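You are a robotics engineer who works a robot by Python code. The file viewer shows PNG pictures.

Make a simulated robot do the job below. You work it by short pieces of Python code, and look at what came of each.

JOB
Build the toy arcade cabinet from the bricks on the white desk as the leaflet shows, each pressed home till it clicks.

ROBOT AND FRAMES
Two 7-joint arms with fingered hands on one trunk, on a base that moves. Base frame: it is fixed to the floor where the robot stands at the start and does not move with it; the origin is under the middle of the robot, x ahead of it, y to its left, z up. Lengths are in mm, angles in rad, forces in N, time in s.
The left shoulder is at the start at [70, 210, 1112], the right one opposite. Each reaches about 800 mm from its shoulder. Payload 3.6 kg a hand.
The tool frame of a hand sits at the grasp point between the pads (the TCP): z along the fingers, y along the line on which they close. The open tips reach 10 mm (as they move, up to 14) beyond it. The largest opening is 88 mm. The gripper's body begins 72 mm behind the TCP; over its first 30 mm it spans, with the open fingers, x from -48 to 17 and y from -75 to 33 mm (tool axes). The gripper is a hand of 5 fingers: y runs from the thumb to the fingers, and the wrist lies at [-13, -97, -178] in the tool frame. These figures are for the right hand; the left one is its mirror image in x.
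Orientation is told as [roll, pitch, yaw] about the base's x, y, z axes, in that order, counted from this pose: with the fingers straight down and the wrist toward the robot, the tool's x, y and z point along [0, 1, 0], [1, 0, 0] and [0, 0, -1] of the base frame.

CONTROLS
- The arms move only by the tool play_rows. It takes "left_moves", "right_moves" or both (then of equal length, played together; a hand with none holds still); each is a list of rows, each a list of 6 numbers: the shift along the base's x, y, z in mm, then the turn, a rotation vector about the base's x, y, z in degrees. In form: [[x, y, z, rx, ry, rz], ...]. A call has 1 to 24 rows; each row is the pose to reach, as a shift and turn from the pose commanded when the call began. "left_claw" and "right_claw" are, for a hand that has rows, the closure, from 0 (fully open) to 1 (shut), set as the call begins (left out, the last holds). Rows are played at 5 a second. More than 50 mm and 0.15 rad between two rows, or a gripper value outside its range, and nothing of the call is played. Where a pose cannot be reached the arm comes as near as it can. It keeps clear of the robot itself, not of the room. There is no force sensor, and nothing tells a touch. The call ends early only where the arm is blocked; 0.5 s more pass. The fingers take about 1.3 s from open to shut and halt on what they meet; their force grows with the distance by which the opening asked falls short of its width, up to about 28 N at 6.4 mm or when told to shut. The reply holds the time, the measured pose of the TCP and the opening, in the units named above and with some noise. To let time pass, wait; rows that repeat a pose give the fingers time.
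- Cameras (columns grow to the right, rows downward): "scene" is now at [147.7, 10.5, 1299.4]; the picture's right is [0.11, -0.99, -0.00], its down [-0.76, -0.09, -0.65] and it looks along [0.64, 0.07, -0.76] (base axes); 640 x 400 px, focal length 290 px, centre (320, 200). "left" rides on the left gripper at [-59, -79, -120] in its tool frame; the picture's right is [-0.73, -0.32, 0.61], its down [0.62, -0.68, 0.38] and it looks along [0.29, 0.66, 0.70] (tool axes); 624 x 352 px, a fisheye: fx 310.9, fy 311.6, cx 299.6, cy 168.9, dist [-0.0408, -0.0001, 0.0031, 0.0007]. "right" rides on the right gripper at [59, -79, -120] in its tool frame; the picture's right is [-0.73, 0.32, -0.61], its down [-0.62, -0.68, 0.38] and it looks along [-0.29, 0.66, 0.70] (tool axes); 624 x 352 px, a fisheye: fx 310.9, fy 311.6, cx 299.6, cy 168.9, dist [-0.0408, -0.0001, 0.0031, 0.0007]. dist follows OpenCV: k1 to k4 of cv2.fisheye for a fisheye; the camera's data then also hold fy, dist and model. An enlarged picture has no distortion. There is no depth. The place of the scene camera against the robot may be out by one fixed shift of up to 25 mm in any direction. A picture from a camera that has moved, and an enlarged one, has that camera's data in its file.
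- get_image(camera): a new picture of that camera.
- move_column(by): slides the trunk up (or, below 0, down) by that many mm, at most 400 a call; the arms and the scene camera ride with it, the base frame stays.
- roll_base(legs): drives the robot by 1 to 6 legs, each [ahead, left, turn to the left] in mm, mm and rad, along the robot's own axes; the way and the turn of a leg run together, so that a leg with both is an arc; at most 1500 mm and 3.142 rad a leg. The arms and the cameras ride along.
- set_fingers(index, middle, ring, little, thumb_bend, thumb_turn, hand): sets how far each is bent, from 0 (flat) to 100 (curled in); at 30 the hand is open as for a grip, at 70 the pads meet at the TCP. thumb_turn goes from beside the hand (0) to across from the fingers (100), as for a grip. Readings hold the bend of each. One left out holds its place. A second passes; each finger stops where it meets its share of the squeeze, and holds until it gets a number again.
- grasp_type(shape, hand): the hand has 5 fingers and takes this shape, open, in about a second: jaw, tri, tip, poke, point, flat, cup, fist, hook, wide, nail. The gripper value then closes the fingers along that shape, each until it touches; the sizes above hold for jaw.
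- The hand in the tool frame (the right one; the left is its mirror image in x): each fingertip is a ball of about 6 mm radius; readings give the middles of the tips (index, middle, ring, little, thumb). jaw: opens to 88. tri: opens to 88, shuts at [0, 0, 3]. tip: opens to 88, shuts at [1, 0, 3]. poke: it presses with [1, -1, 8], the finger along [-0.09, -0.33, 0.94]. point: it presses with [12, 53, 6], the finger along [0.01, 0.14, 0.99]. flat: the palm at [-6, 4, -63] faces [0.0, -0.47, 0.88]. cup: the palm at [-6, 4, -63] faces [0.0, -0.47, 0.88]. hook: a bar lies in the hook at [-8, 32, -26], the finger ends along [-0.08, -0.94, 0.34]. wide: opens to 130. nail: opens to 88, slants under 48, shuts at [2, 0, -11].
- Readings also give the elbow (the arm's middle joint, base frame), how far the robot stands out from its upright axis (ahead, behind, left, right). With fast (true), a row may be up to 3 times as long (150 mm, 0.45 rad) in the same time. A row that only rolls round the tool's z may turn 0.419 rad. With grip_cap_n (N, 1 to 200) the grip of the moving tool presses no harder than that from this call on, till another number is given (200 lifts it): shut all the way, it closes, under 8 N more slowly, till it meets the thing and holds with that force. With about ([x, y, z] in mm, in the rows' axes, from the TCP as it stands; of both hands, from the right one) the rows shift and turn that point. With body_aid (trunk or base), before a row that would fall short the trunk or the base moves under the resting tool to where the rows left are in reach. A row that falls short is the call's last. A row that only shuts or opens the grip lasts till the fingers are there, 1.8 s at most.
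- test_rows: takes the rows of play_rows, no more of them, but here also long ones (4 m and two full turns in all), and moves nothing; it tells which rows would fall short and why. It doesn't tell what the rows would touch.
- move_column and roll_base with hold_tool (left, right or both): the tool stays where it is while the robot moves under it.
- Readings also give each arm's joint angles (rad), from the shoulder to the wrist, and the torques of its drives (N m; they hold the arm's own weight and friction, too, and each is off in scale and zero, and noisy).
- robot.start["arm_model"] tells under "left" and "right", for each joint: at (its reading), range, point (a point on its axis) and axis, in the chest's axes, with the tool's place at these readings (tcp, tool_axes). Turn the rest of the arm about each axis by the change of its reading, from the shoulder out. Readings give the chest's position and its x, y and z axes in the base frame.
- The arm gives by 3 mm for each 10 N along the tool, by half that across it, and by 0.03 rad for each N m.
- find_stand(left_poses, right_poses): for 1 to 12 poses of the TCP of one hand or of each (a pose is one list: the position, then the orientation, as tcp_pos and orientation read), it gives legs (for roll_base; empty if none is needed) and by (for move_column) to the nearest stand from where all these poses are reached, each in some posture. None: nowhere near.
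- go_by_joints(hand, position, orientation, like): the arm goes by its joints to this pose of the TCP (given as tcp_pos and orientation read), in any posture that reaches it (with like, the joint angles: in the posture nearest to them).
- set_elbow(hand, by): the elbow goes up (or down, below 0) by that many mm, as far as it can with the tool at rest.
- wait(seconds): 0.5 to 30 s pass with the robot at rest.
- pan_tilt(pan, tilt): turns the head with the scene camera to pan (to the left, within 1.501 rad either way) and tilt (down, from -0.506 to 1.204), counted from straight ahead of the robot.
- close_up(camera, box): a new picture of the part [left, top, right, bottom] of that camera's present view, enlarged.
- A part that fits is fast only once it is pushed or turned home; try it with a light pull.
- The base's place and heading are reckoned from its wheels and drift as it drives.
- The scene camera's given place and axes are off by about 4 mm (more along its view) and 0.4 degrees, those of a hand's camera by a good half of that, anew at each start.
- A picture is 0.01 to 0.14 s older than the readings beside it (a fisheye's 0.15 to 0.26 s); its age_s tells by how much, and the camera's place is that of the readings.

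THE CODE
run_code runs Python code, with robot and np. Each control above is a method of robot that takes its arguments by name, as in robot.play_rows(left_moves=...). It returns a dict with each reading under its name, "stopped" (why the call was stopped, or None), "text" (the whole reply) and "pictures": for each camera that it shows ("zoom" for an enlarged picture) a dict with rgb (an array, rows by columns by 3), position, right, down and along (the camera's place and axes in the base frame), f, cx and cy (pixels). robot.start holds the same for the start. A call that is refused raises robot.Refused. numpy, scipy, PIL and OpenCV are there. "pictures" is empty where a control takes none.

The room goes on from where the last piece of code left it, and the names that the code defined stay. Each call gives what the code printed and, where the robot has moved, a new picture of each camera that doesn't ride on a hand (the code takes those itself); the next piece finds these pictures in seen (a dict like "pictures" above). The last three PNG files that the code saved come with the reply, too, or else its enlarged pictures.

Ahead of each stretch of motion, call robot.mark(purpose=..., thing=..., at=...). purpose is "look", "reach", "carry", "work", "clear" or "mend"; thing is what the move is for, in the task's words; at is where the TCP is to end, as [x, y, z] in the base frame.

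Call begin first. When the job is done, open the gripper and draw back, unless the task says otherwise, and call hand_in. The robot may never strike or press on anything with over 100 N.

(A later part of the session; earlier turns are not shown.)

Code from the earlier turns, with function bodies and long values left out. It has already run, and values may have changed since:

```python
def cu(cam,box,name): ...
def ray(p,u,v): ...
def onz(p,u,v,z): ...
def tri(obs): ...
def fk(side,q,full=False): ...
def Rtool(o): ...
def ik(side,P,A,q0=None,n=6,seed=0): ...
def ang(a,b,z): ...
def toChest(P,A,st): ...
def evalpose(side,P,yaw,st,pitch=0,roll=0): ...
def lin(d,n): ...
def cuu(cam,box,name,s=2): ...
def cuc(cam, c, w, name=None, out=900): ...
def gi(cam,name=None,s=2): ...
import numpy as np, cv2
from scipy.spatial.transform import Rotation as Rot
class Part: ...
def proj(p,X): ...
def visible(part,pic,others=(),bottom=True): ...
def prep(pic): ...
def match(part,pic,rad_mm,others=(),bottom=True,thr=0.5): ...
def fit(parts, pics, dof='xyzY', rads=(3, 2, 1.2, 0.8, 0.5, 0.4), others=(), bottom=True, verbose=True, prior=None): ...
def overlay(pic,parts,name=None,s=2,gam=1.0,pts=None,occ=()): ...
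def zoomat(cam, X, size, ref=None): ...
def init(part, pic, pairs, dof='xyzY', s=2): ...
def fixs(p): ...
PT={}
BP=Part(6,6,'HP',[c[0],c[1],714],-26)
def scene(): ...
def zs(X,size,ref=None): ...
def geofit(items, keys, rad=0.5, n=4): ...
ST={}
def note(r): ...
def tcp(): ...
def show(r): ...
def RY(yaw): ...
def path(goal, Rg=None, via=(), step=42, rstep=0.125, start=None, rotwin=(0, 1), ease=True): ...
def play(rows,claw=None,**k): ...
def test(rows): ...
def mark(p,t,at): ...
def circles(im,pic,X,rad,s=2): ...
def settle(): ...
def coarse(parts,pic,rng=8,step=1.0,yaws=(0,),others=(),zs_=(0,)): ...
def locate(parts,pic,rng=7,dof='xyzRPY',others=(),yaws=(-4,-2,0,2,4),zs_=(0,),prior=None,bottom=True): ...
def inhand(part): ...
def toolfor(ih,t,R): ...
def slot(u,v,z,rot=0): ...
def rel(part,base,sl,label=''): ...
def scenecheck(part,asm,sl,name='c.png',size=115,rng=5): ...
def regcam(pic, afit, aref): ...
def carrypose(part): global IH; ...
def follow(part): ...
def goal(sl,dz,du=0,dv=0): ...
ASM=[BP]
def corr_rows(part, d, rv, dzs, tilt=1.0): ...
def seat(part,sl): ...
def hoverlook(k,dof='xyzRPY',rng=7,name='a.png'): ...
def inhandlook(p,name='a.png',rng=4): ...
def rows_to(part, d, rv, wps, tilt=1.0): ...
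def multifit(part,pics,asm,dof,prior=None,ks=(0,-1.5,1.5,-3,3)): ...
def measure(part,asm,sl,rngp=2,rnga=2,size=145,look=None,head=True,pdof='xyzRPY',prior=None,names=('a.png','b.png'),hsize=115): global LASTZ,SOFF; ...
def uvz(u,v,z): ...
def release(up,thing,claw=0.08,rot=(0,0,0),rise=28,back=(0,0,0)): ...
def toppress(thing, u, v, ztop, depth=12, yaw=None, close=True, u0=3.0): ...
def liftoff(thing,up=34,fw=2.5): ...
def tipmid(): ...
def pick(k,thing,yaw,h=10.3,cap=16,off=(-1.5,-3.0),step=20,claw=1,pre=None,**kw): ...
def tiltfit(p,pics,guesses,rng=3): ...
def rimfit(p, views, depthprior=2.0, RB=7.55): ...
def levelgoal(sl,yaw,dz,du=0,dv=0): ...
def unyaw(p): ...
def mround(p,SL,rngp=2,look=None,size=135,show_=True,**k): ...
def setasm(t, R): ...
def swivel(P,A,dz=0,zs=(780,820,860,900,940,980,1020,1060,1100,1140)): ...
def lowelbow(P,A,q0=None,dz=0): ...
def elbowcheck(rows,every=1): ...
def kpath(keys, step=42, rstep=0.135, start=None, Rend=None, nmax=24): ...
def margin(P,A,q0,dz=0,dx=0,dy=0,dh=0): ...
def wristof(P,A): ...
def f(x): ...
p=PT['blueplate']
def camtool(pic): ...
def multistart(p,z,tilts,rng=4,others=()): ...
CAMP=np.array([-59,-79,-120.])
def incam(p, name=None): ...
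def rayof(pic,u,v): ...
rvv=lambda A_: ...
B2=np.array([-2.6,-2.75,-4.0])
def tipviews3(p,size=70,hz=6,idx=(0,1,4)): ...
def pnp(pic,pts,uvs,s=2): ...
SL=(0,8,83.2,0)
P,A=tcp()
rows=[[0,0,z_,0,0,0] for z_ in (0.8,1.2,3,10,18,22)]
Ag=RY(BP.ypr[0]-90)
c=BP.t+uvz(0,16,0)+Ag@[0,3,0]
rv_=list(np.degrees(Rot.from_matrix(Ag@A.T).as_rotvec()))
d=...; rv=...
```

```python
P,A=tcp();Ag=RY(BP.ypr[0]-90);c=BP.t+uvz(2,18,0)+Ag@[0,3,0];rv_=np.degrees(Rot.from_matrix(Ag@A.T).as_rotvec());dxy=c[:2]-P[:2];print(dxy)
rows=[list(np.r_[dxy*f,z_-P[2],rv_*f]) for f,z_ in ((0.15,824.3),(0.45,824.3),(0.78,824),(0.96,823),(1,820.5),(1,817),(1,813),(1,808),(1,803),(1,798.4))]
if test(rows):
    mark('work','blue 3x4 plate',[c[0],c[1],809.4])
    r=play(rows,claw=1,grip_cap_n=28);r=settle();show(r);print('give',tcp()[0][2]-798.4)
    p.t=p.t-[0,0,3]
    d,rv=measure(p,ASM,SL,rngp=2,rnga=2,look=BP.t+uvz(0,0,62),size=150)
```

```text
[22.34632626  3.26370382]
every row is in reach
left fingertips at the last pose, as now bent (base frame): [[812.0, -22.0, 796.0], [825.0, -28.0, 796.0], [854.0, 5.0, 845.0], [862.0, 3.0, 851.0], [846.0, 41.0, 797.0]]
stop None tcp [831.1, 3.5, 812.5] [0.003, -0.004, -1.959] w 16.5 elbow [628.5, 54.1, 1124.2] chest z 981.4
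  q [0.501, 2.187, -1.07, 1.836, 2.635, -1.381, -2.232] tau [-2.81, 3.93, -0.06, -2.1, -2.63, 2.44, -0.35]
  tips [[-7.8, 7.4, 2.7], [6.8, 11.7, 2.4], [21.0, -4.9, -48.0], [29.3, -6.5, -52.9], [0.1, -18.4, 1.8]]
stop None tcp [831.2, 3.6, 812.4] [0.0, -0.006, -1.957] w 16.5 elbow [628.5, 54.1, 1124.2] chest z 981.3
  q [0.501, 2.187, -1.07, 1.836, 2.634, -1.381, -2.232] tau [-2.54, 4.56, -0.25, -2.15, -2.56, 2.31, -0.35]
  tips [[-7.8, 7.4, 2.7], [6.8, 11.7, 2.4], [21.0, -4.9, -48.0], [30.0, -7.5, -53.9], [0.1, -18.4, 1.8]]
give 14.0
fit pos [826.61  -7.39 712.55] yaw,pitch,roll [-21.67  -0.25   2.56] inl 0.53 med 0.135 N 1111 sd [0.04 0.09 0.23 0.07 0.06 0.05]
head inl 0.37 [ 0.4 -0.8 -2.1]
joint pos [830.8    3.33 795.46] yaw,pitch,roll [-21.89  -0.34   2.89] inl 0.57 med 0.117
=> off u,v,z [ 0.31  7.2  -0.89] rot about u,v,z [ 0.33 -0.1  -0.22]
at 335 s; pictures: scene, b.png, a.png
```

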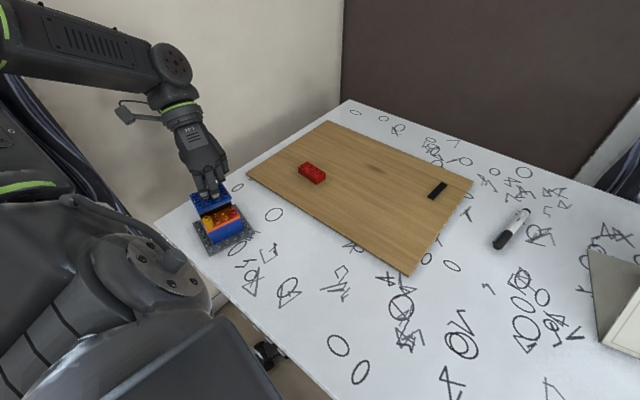

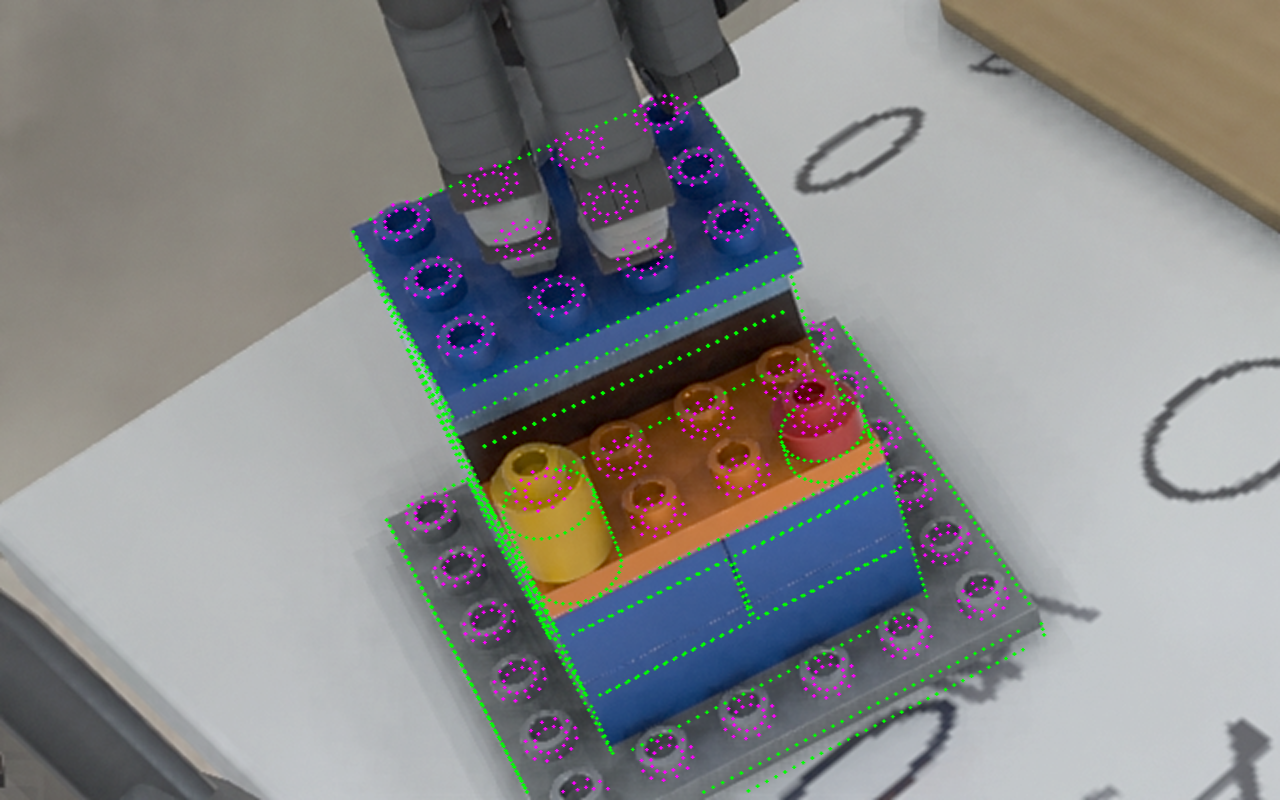

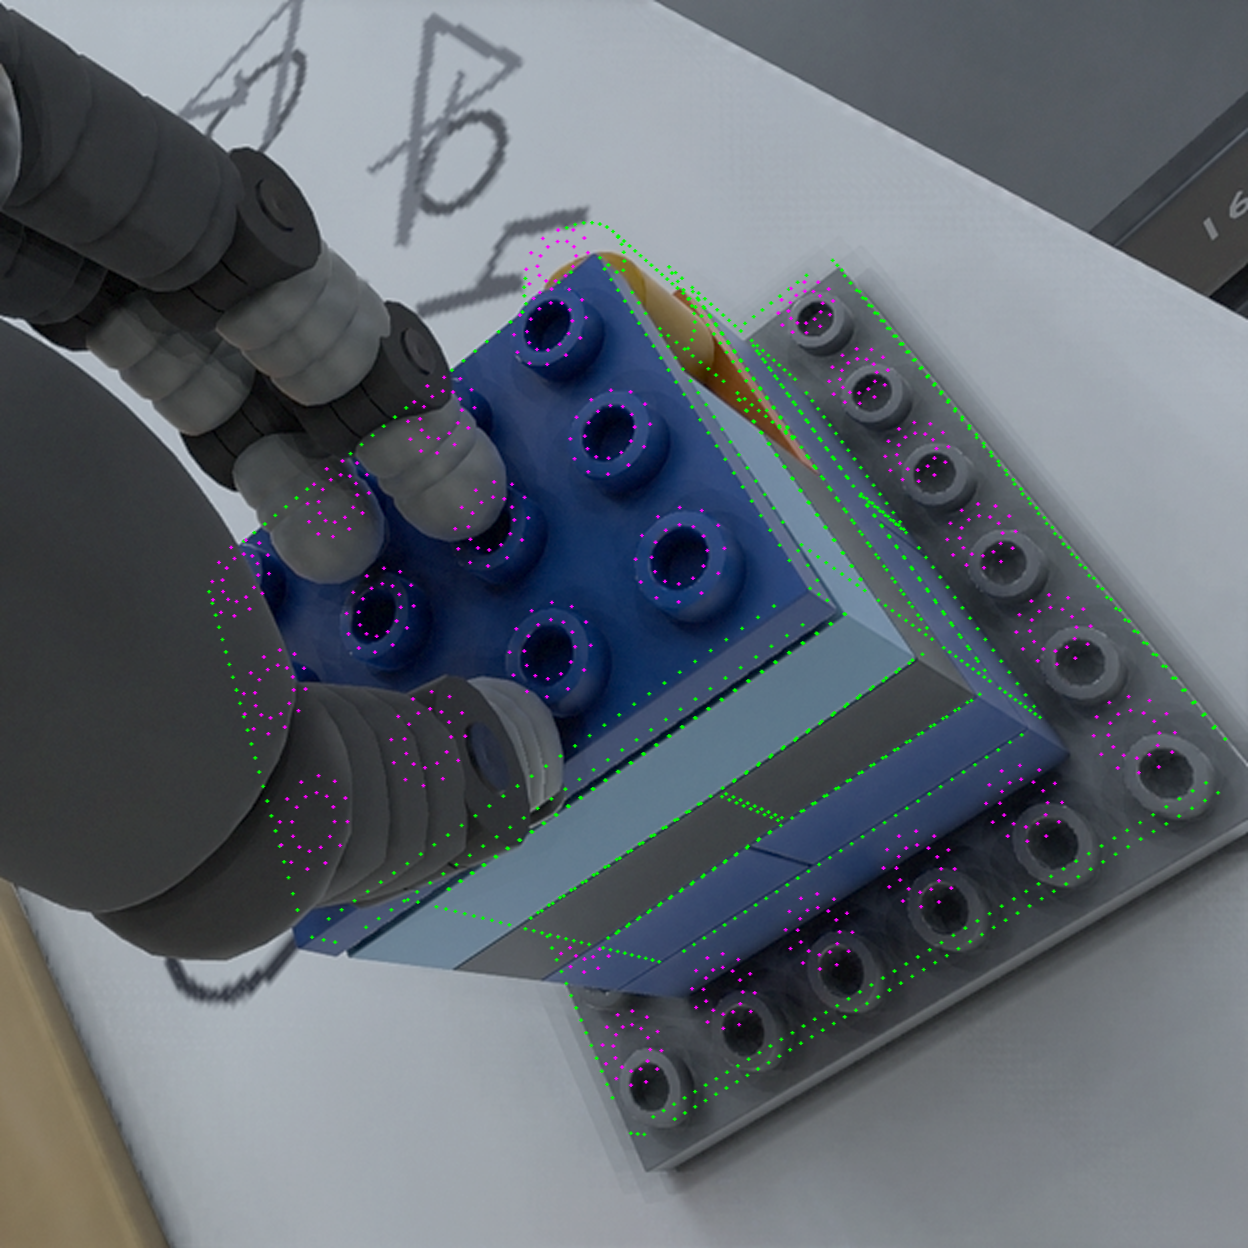

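```python
def reasm(t,yaw):
    t0,R0=BP.t.copy(),BP.R.copy();R1=Rot.from_euler('z',yaw,degrees=True).as_matrix()
    for q in ASM:
        q.t=np.array(t,float)+R1@R0.T@(q.t-t0);q.R=R1@R0.T@q.R
reasm([825,-3,714],-22.0);print(BP is ASM[0],BP)
p.t,p.R=slot(0,8,84,0);SOFF=np.array([-0.5,-7,-2.])
H=gi('left');zh=zoomat('left',BP.t+uvz(0,0,55),150,H);locate(ASM,zh,rng=7,others=[p],yaws=(0,));p.t,p.R=slot(0,8,84,0)
d,rv=measure(p,ASM,SL,rngp=1,rnga=1,look=BP.t+uvz(0,0,58),size=150)
```

```text
True pos [825.  -3. 714.] yaw,pitch,roll [-22.   0.   0.]
fit pos [828.32  -2.71 714.45] yaw,pitch,roll [-21.75  -0.35  -0.24] inl 0.85 med 0.101 N 1119 sd [0.03 0.04 0.12 0.04 0.04 0.03]
fit pos [828.31  -2.7  714.47] yaw,pitch,roll [-21.76  -0.36  -0.25] inl 0.87 med 0.100 N 1150 sd [0.03 0.04 0.12 0.03 0.03 0.03]
head inl 0.71 [-1.6 -6.2 -1.9]
joint pos [830.97   5.46 798.18] yaw,pitch,roll [-21.86  -0.29   3.13] inl 0.69 med 0.086
=> off u,v,z [-0.03  0.21  0.54] rot about u,v,z [ 3.37  0.07 -0.1 ]
at 335 s; pictures: b.png, a.png
```

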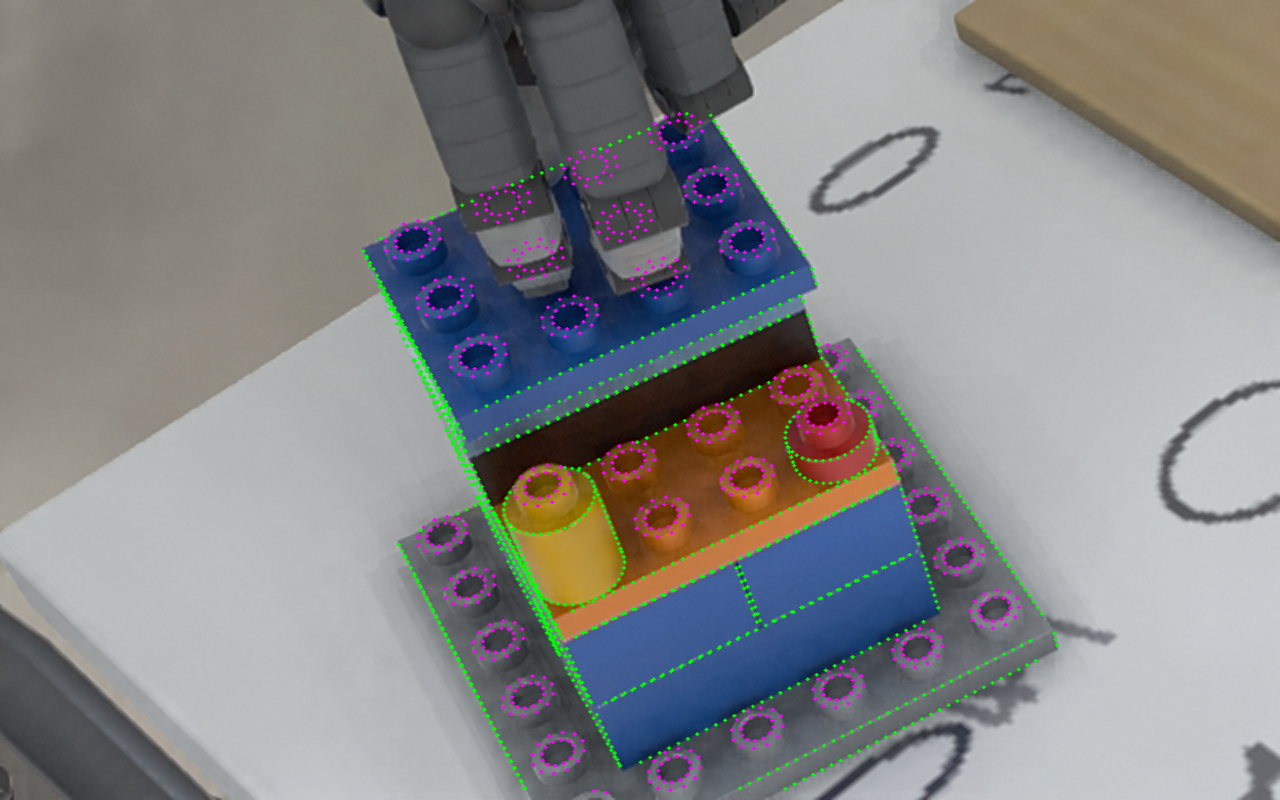

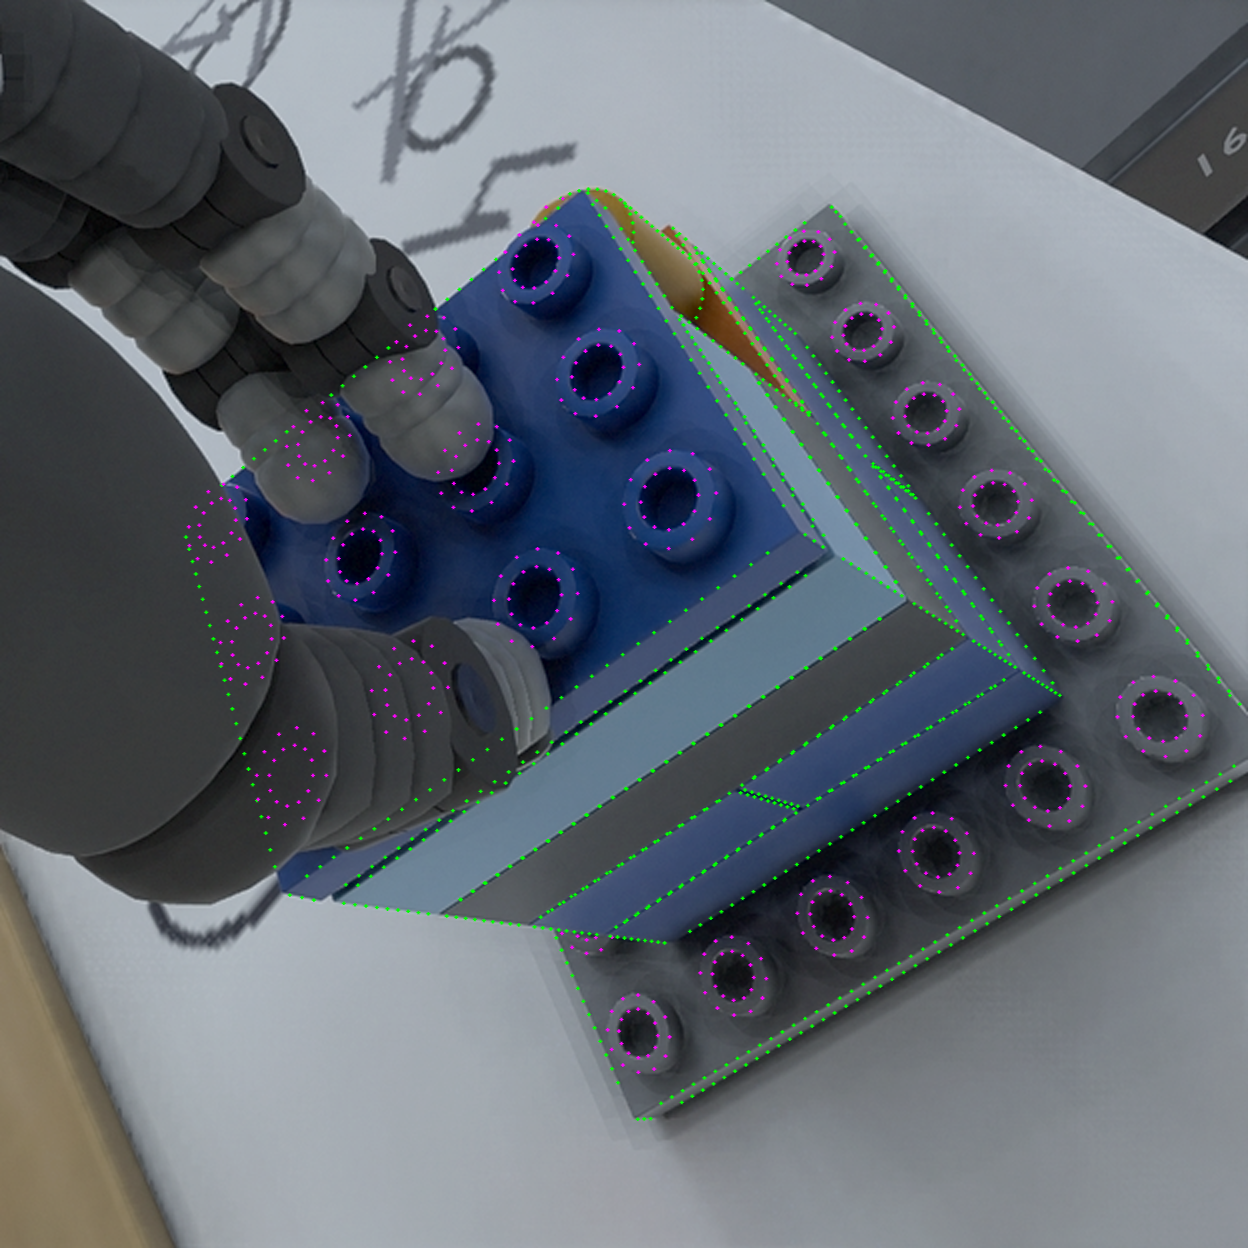

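```python
P,A=tcp();vdir=uvz(0,1,0)
rows=[list(vdir*v_+[0,0,z_])+[0,0,0] for v_,z_ in ((-1.8,7),(-2.5,15),(-1,20.5),(4,22),(9,22),(11,21.5))]
mark('work','blue 3x4 plate',c*[1,1,0]+vdir*11+[0,0,812])
r=play(rows);r=settle();show(r)
setasm(np.array([825.3,-4.5,714.3]),Rot.from_euler('z',-21.8,degrees=True).as_matrix())
def refind(part,sl,dz=0.5,rng=6):
    H=gi('left');zh=zoomat('left',BP.t+uvz(0,0,58),150,H);part.t,part.R=slot(sl[0],sl[1],sl[2]+dz,sl[3])
    locate(ASM,zh,rng=rng,others=[part],yaws=(0,));part.t,part.R=slot(sl[0],sl[1],sl[2]+dz,sl[3])
def tipsuv(idx=(0,1,4)):
    P,A=tcp();H=gi('left');z=zoomat('left',BP.t+uvz(0,0,58),150,H);a2=[q.copy() for q in ASM];fit(a2,[z],'xyzRPY',rads=(2,1.5,1,0.7),others=[p],verbose=False)
    T=np.array(z['position'])+(np.array(ST['left_fingertips'])[list(idx)]+B2-CAMP)@A.T
    print('tips u,v,z',((T-a2[0].t)@a2[0].R).round(1).tolist())
refind(p,SL)
d,rv=measure(p,ASM,SL,rngp=1,rnga=1,look=BP.t+uvz(0,0,58),size=150);tipsuv()
```

```text
stop None tcp [836.3, 18.9, 820.9] [0.002, -0.005, -1.96] w 0.0 elbow [632.2, 45.6, 1138.5] chest z 979.7
  q [0.435, 2.217, -1.037, 1.789, 2.683, -1.412, -2.288] tau [2.76, 10.66, 5.42, -2.58, 0.33, -0.18, 0.04]
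  tips [[-7.5, 2.0, 2.5], [7.1, 2.6, 4.1], [20.9, -5.7, -46.6], [30.7, -6.7, -52.7], [0.2, -4.1, 3.4]]
stop None tcp [836.3, 18.8, 820.9] [0.002, -0.005, -1.96] w 0.0 elbow [632.2, 45.6, 1138.5] chest z 979.7
  q [0.435, 2.217, -1.037, 1.789, 2.683, -1.412, -2.288] tau [2.05, 10.34, 5.91, -3.52, 0.34, -0.25, 0.03]
  tips [[-7.4, -0.5, 2.1], [8.1, 0.8, 2.4], [21.1, -5.4, -51.1], [30.6, -5.3, -55.9], [0.0, 2.8, 0.1]]
fit pos [827.4   -2.98 714.59] yaw,pitch,roll [-23.79  -0.25  -0.21] inl 0.90 med 0.085 N 1136 sd [0.03 0.05 0.12 0.04 0.04 0.03]
fit pos [827.4   -2.94 714.63] yaw,pitch,roll [-23.79  -0.25  -0.18] inl 0.88 med 0.083 N 1122 sd [0.03 0.05 0.12 0.04 0.03 0.03]
head inl 0.71 [-1.6 -5.9 -2.1]
joint pos [830.41   5.09 798.24] yaw,pitch,roll [-23.83  -0.2    2.97] inl 0.83 med 0.080
=> off u,v,z [-0.12  0.3   0.44] rot about u,v,z [ 3.16  0.05 -0.05]
tips u,v,z [[-8.1, 25.8, 107.8], [7.4, 24.9, 107.4], [-0.6, 22.6, 109.7]]
at 337 s; pictures: scene, b.png, a.png
```

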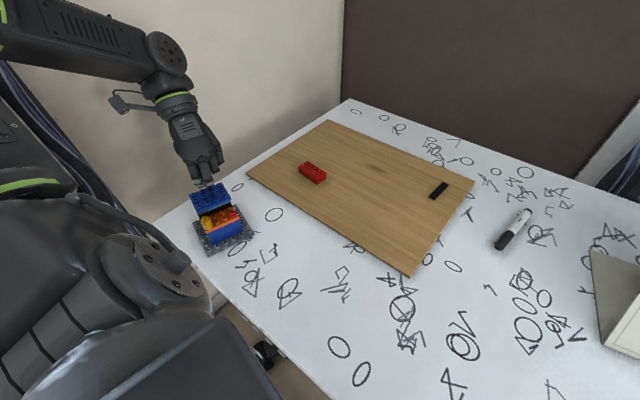

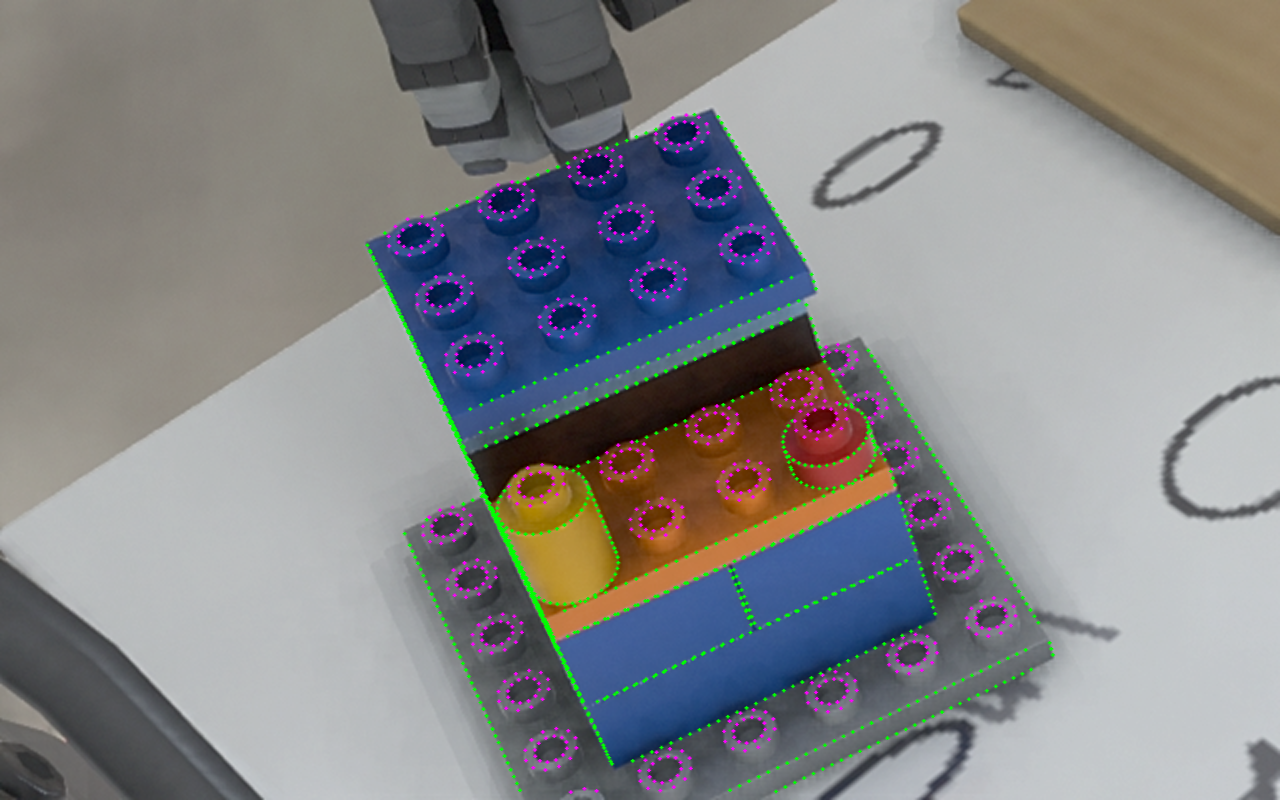

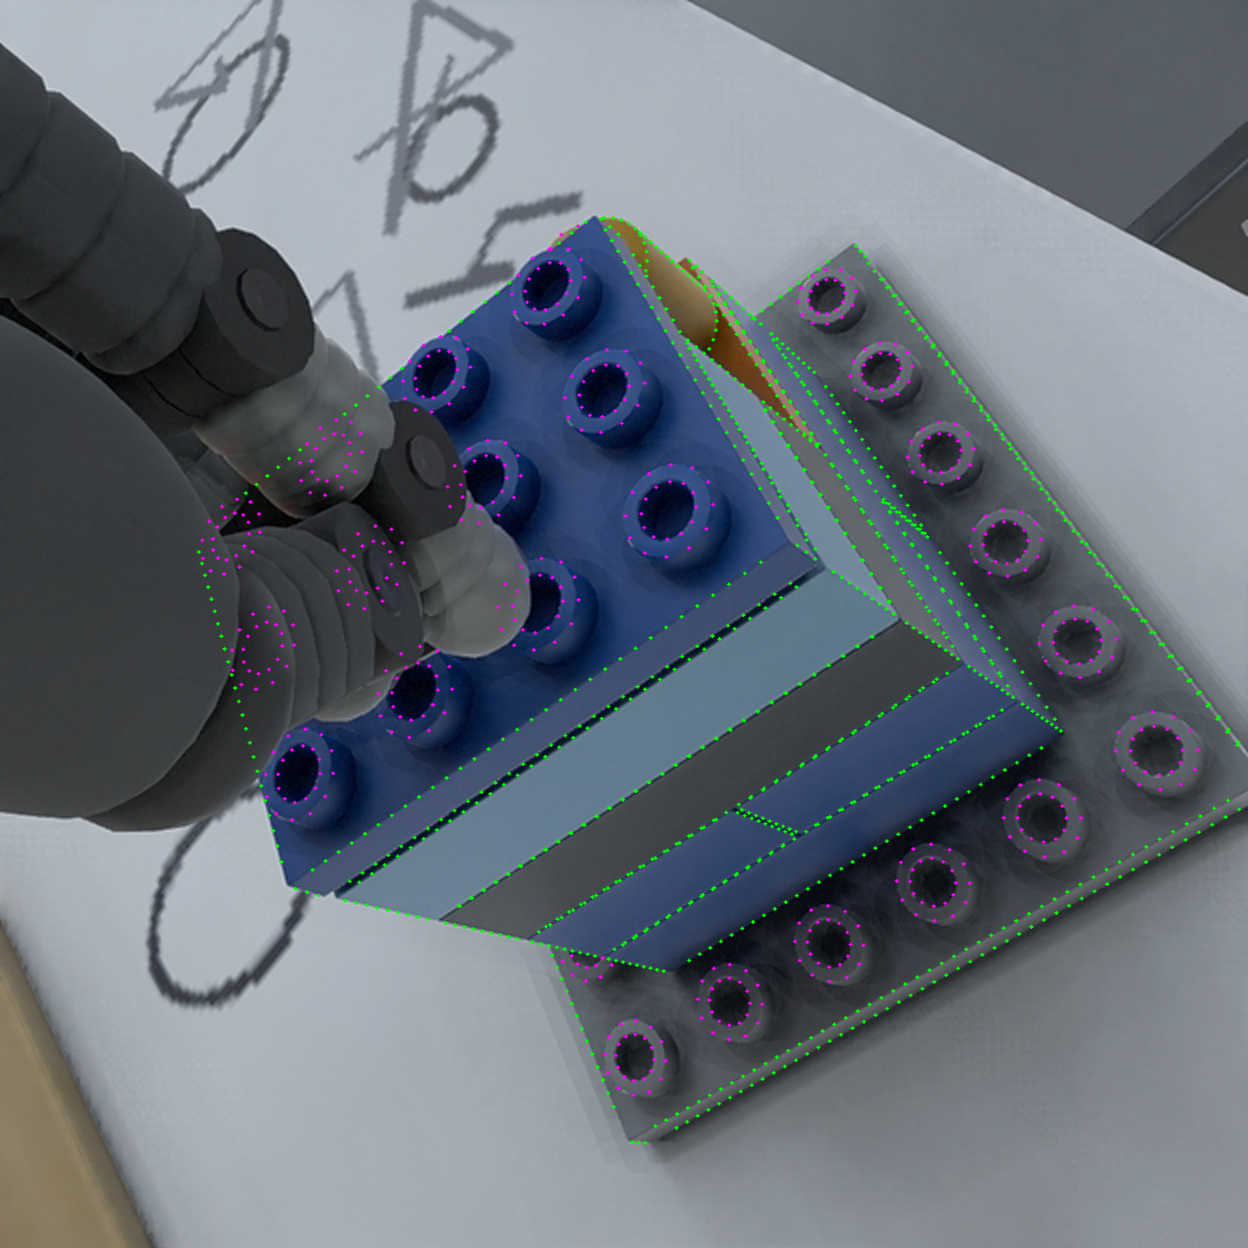

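```python
P,A=tcp()
rows=[list(vdir*v_+[0,0,z_])+[0,0,0] for v_,z_ in ((-0.6,-3.5),(-0.8,-7.5),(-0.5,-11.5),(0,-15.5),(0.4,-19))]
r=play(rows);r=settle();show(r);print('give',tcp()[0]-P-rows[-1][:3])
refind(p,SL,0.2,4)
d,rv=measure(p,ASM,SL,rngp=1,rnga=1,look=BP.t+uvz(0,0,58),size=150);tipsuv()
```

```text
stop None tcp [835.2, 15.9, 812.0] [0.003, -0.002, -1.96] w 0.0 elbow [635.4, 50.4, 1128.2] chest z 981.0
  q [0.44, 2.194, -1.054, 1.787, 2.667, -1.391, -2.29] tau [-0.95, 3.83, 0.08, -0.77, -1.33, 1.63, -0.22]
  tips [[-5.8, -2.6, 0.5], [7.3, 1.0, 1.4], [21.1, -4.0, -55.8], [30.9, -4.6, -59.0], [0.0, 2.8, 0.1]]
stop None tcp [835.2, 15.9, 812.0] [0.003, -0.002, -1.958] w 0.0 elbow [633.2, 50.5, 1131.2] chest z 980.7
  q [0.44, 2.196, -1.054, 1.789, 2.667, -1.391, -2.29] tau [-1.06, 4.51, 0.83, -0.9, -1.33, 1.69, -0.18]
  tips [[-5.8, -2.6, 0.5], [7.3, 1.0, 1.4], [21.1, -4.0, -55.8], [30.9, -4.6, -59.0], [0.0, 2.8, 0.1]]
give [-1.24828296 -3.27149988 10.1       ]
fit pos [827.14  -1.57 715.22] yaw,pitch,roll [-23.83  -0.35  -0.16] inl 0.91 med 0.100 N 1148 sd [0.03 0.05 0.12 0.04 0.03 0.03]
fit pos [827.13  -1.58 715.19] yaw,pitch,roll [-23.85  -0.35  -0.15] inl 0.89 med 0.102 N 1151 sd [0.03 0.05 0.12 0.04 0.03 0.03]
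head inl 0.71 [-1.3 -7.2 -2.7]
joint pos [829.87   6.27 798.92] yaw,pitch,roll [-23.83  -0.31  -1.22] inl 0.75 med 0.087
=> off u,v,z [-0.16  0.08  0.56] rot about u,v,z [-1.07  0.04  0.02]
tips u,v,z [[-7.3, 25.7, 100.7], [5.9, 22.5, 99.7], [-1.3, 20.5, 101.1]]
at 339 s; pictures: scene, b.png, a.png
```

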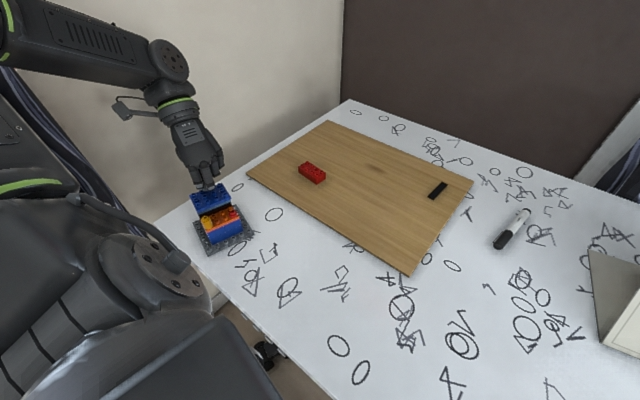

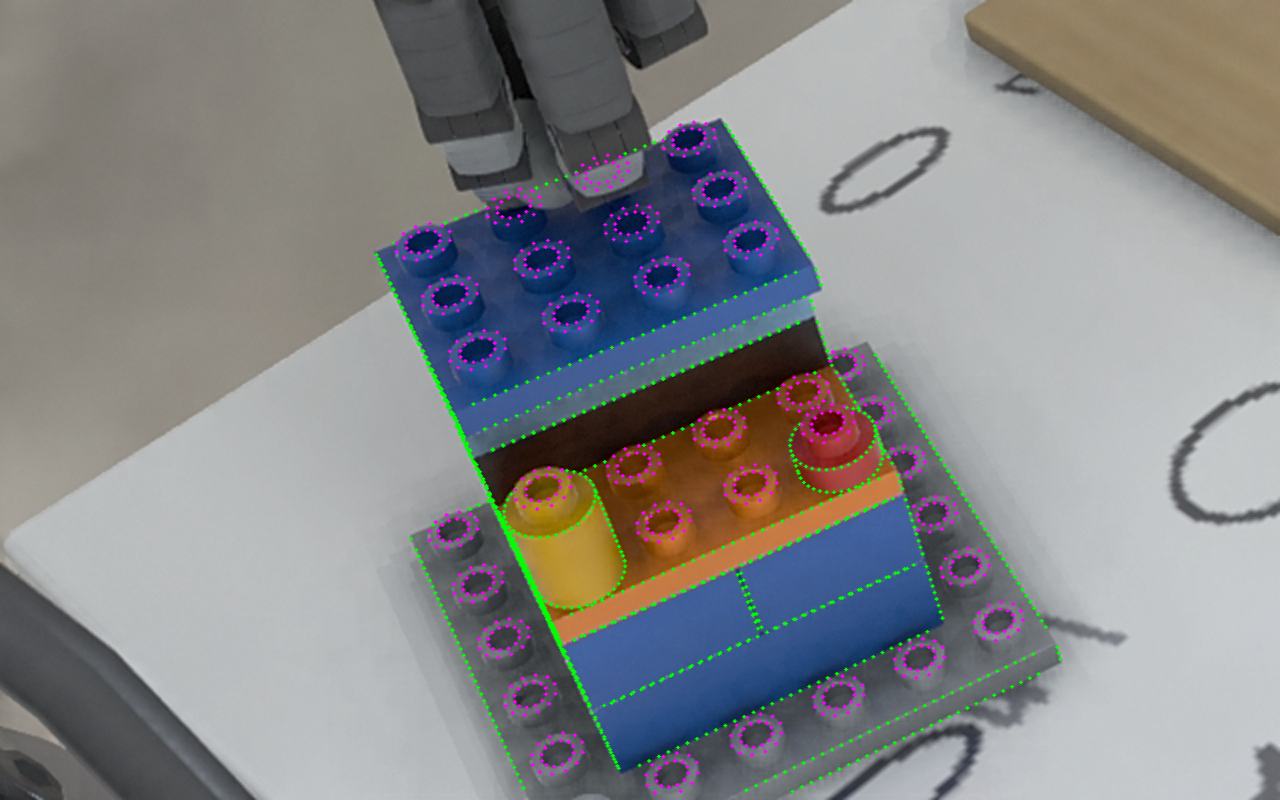

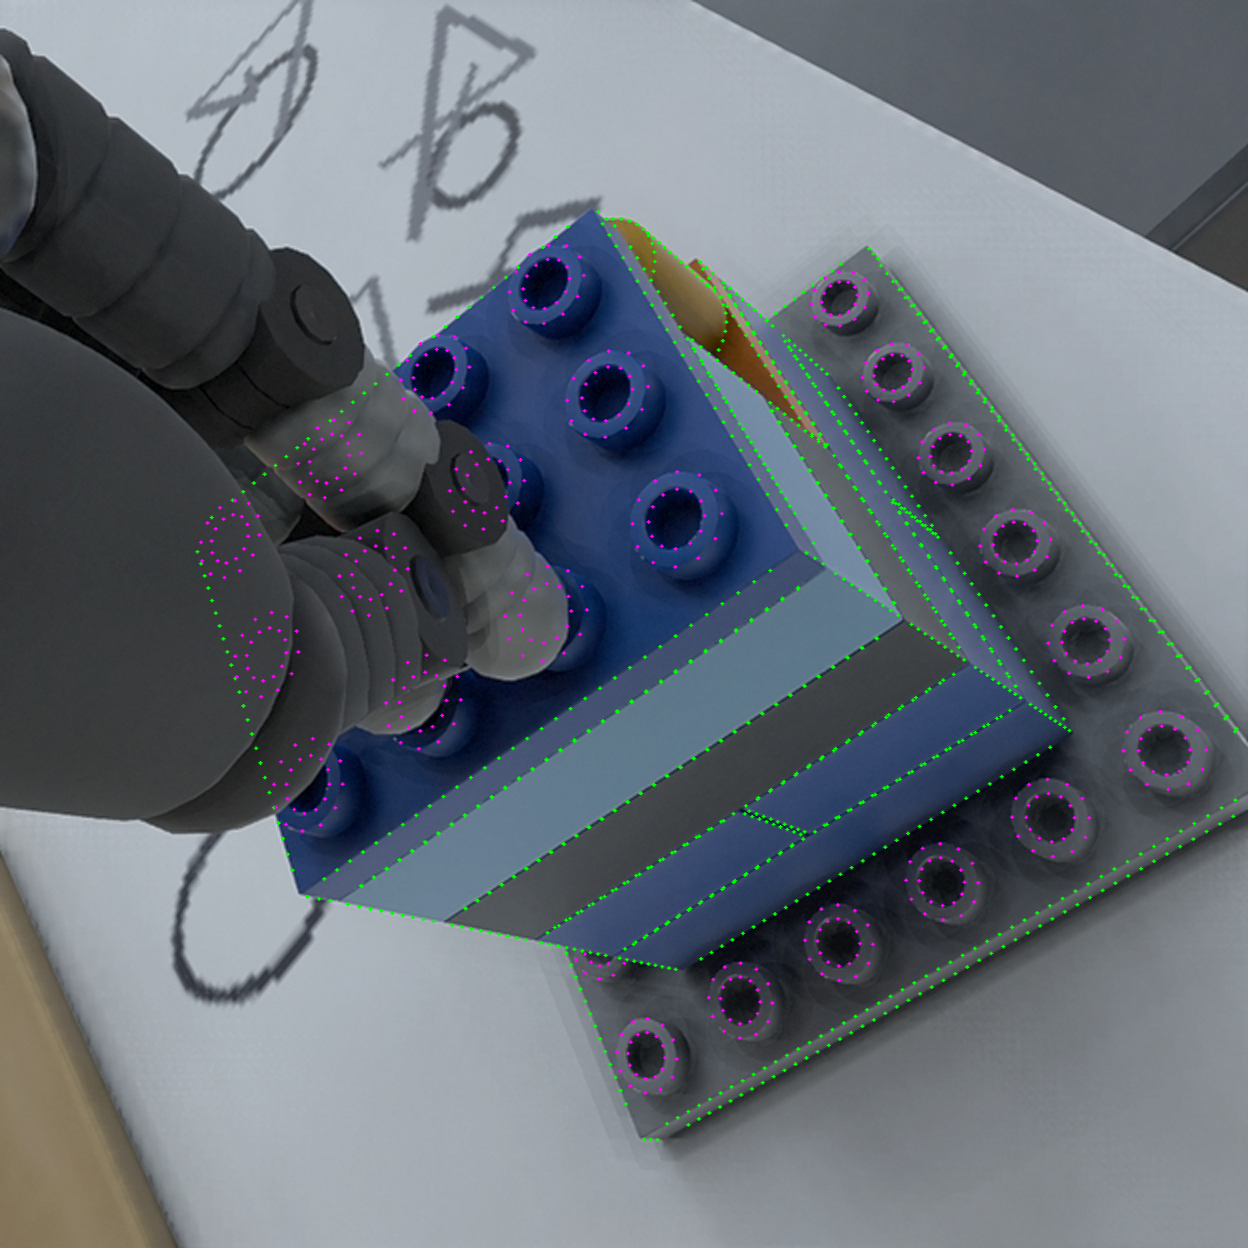

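```python
P,A=tcp()
rows=[list(vdir*v_+[0,0,z_])+[0,0,0] for v_,z_ in ((-1.2,6),(-2,12),(-4,15),(-7.2,15),(-8.6,13),(-8.6,9),(-8.2,4),(-7.6,-1),(-7.2,-4.5))]
mark('work','blue 3x4 plate',P-vdir*8)
r=play(rows);r=settle();show(r);print('z give',tcp()[0][2]-(801.9-4.5))
refind(p,SL,0.1,4)
d,rv=measure(p,ASM,SL,rngp=1,rnga=1,look=BP.t+uvz(0,0,58),size=150);tipsuv()
```

```text
stop None tcp [834.0, 10.7, 808.4] [0.009, 0.002, -1.958] w 0.0 elbow [632.4, 51.2, 1127.9] chest z 981.0
  q [0.445, 2.204, -1.061, 1.82, 2.669, -1.361, -2.285] tau [-2.36, 1.73, -1.03, 1.16, -1.42, 1.01, -0.11]
  tips [[-6.4, -2.0, 2.5], [8.9, -0.3, 2.7], [21.5, -4.9, -50.8], [30.0, -6.4, -55.6], [0.1, 1.9, -0.1]]
stop None tcp [834.1, 10.7, 808.3] [0.011, 0.002, -1.958] w 0.0 elbow [631.2, 50.3, 1130.8] chest z 980.9
  q [0.445, 2.204, -1.061, 1.82, 2.669, -1.36, -2.285] tau [-3.2, 2.46, -1.37, 1.53, -1.54, 1.17, -0.06]
  tips [[-6.4, -2.0, 2.5], [8.9, -0.3, 2.7], [20.4, -4.9, -50.8], [30.3, -6.5, -54.9], [0.1, 1.9, -0.1]]
z give 10.899999999999977
fit pos [827.4   -3.21 714.7 ] yaw,pitch,roll [-23.77  -0.31  -0.08] inl 0.87 med 0.093 N 1107 sd [0.03 0.04 0.12 0.04 0.04 0.03]
fit pos [827.37  -3.39 714.59] yaw,pitch,roll [-23.79  -0.36  -0.2 ] inl 0.91 med 0.103 N 1154 sd [0.03 0.04 0.12 0.04 0.03 0.03]
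head inl 0.72 [-1.8 -5.5 -2.1]
joint pos [830.13   4.51 797.86] yaw,pitch,roll [-23.81  -0.3   -0.18] inl 0.78 med 0.077
=> off u,v,z [-0.14  0.06  0.11] rot about u,v,z [ 0.02  0.06 -0.03]
tips u,v,z [[-7.0, 18.8, 95.8], [8.4, 17.6, 95.7], [-0.4, 15.1, 98.4]]
at 350 s; pictures: scene, b.png, a.png
```

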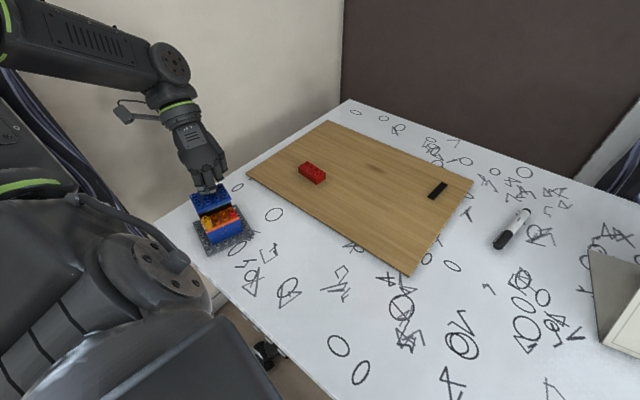

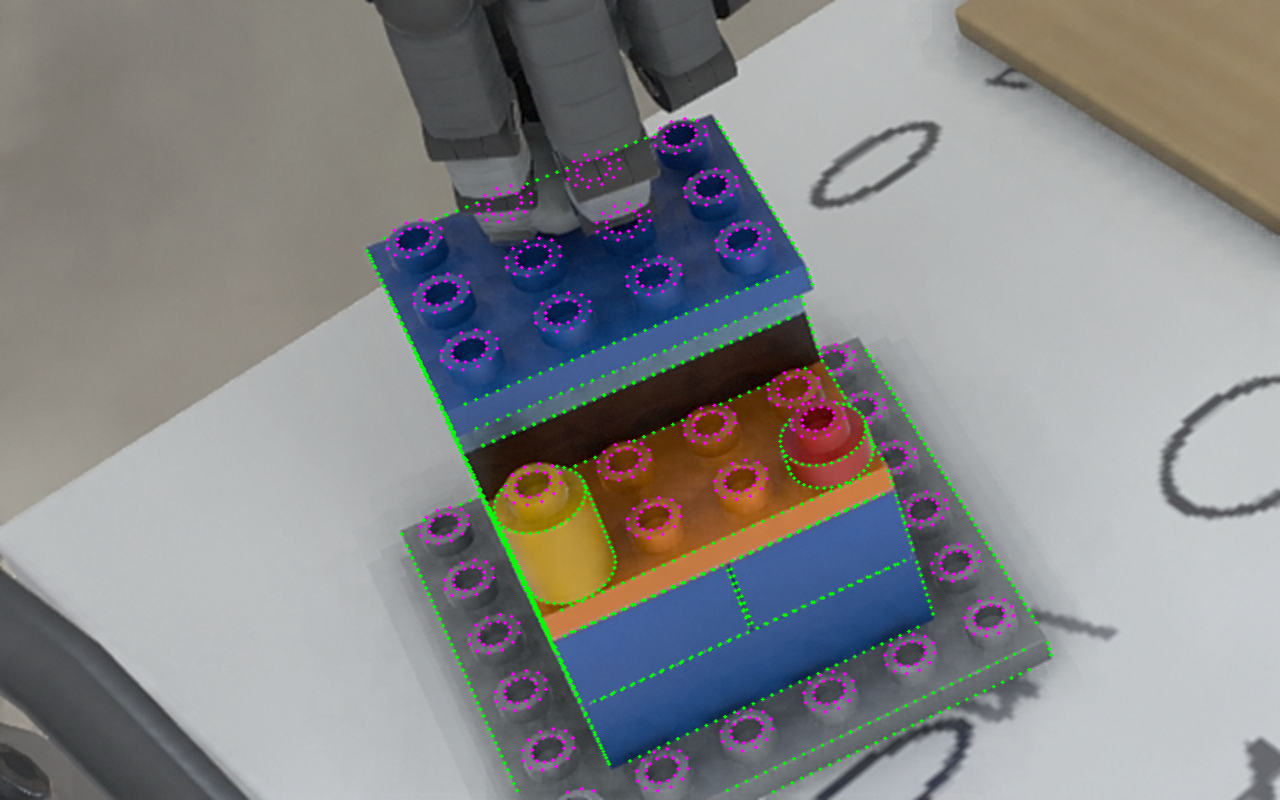

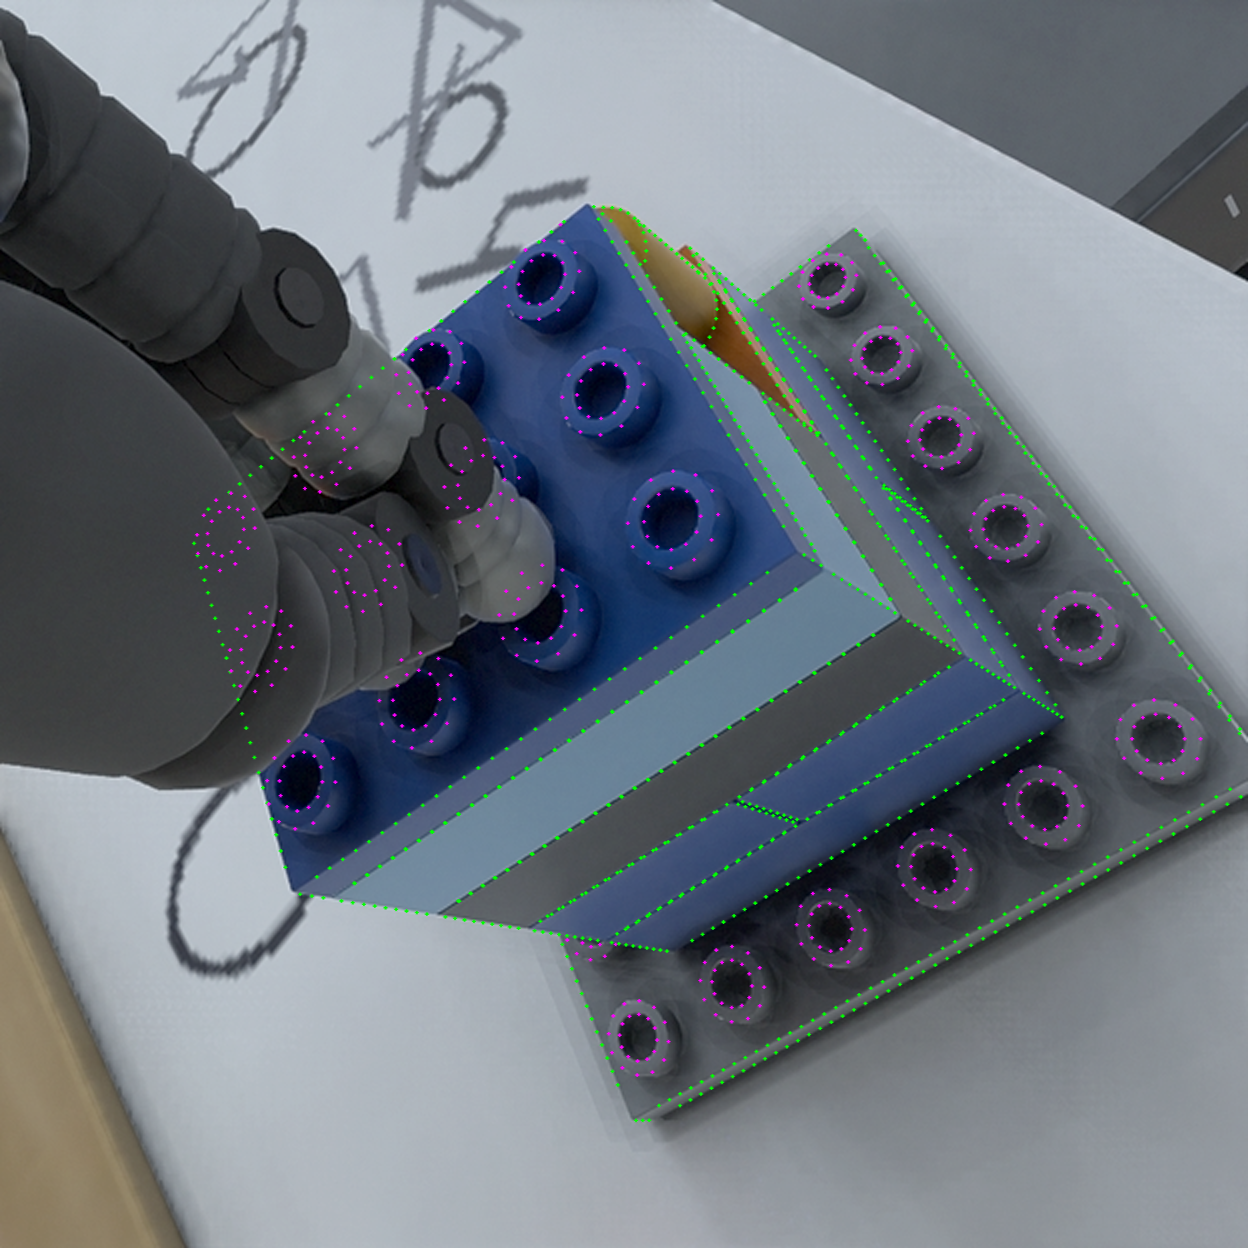

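```python
seat(p,SL)
print(list(PT.keys()))
p=PT['tile'];print(p)
zc=zs(p.t+[0,0,3],110);q=p.copy();locate(q,zc,rng=10,dof='xyzY',yaws=(-3,0,3));overlay(zc,[q],'b.png',gam=0.6)
p.t=q.t+[2,5,0];p.t[2]=724;p.R=q.R
yaw=p.ypr[0]-90;A=RY(yaw);g=p.t-A@np.array([-3.3,-2.8,0]);g[2]=757
Pc=np.array([835.5,12.5,797.4]);P=tcp()[0]   # commanded pose is lower than the measured one by the give
lift=[[-1,-2,7,0,0,0],[-1.3,-2.6,17,0,0,0],[0,-3,29,0,0,0]]
st=(Pc+lift[-1][:3],RY(-112.2))
rr=kpath([(st[0]+[22,-22,12],-111),((st[0]+g)/2+[0,0,28],-106),(g+[-22,24,16],yaw-0.5),(g,yaw)],start=st,step=44)
rows=lift+[list(np.array(w)+lift[-1]) for w in rr];print(len(rows))
test(rows+[list(np.array(rows[-1])+[0,0,-45,0,0,0])])
```

```text
['blueBL', 'yellow', 'blueplate', 'black', 'lblue', 'tile', 'blueL', 'red', 'orange', 'redr', 'blueR', 'blueF']
pos [1153.89 -338.07  724.1 ] yaw,pitch,roll [-11.26   0.     0.  ]
fit pos [1158.28 -342.74  724.13] yaw,pitch,roll [-11.17   0.     0.  ] inl 1.00 med 0.026 N 129 sd [1.46 0.09 1.21 0.11]
17
left hand would fall short: row 15, 16, 17, 18 (row 15: joint 1, 5 at its end (1 is at the shoulder); short by 19.0 mm and 0.0 rad; another posture of the arm reaches the last pose; with body_aid the robot looks for a place from which the rows are in reach)
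left fingertips at the last pose, as now bent (base frame): [[1154.0, -339.0, 709.0], [1169.0, -344.0, 709.0], [1182.0, -341.0, 761.0], [1191.0, -342.0, 766.0], [1161.0, -344.0, 711.0]]
at 354 s; pictures: scene, b.png
```

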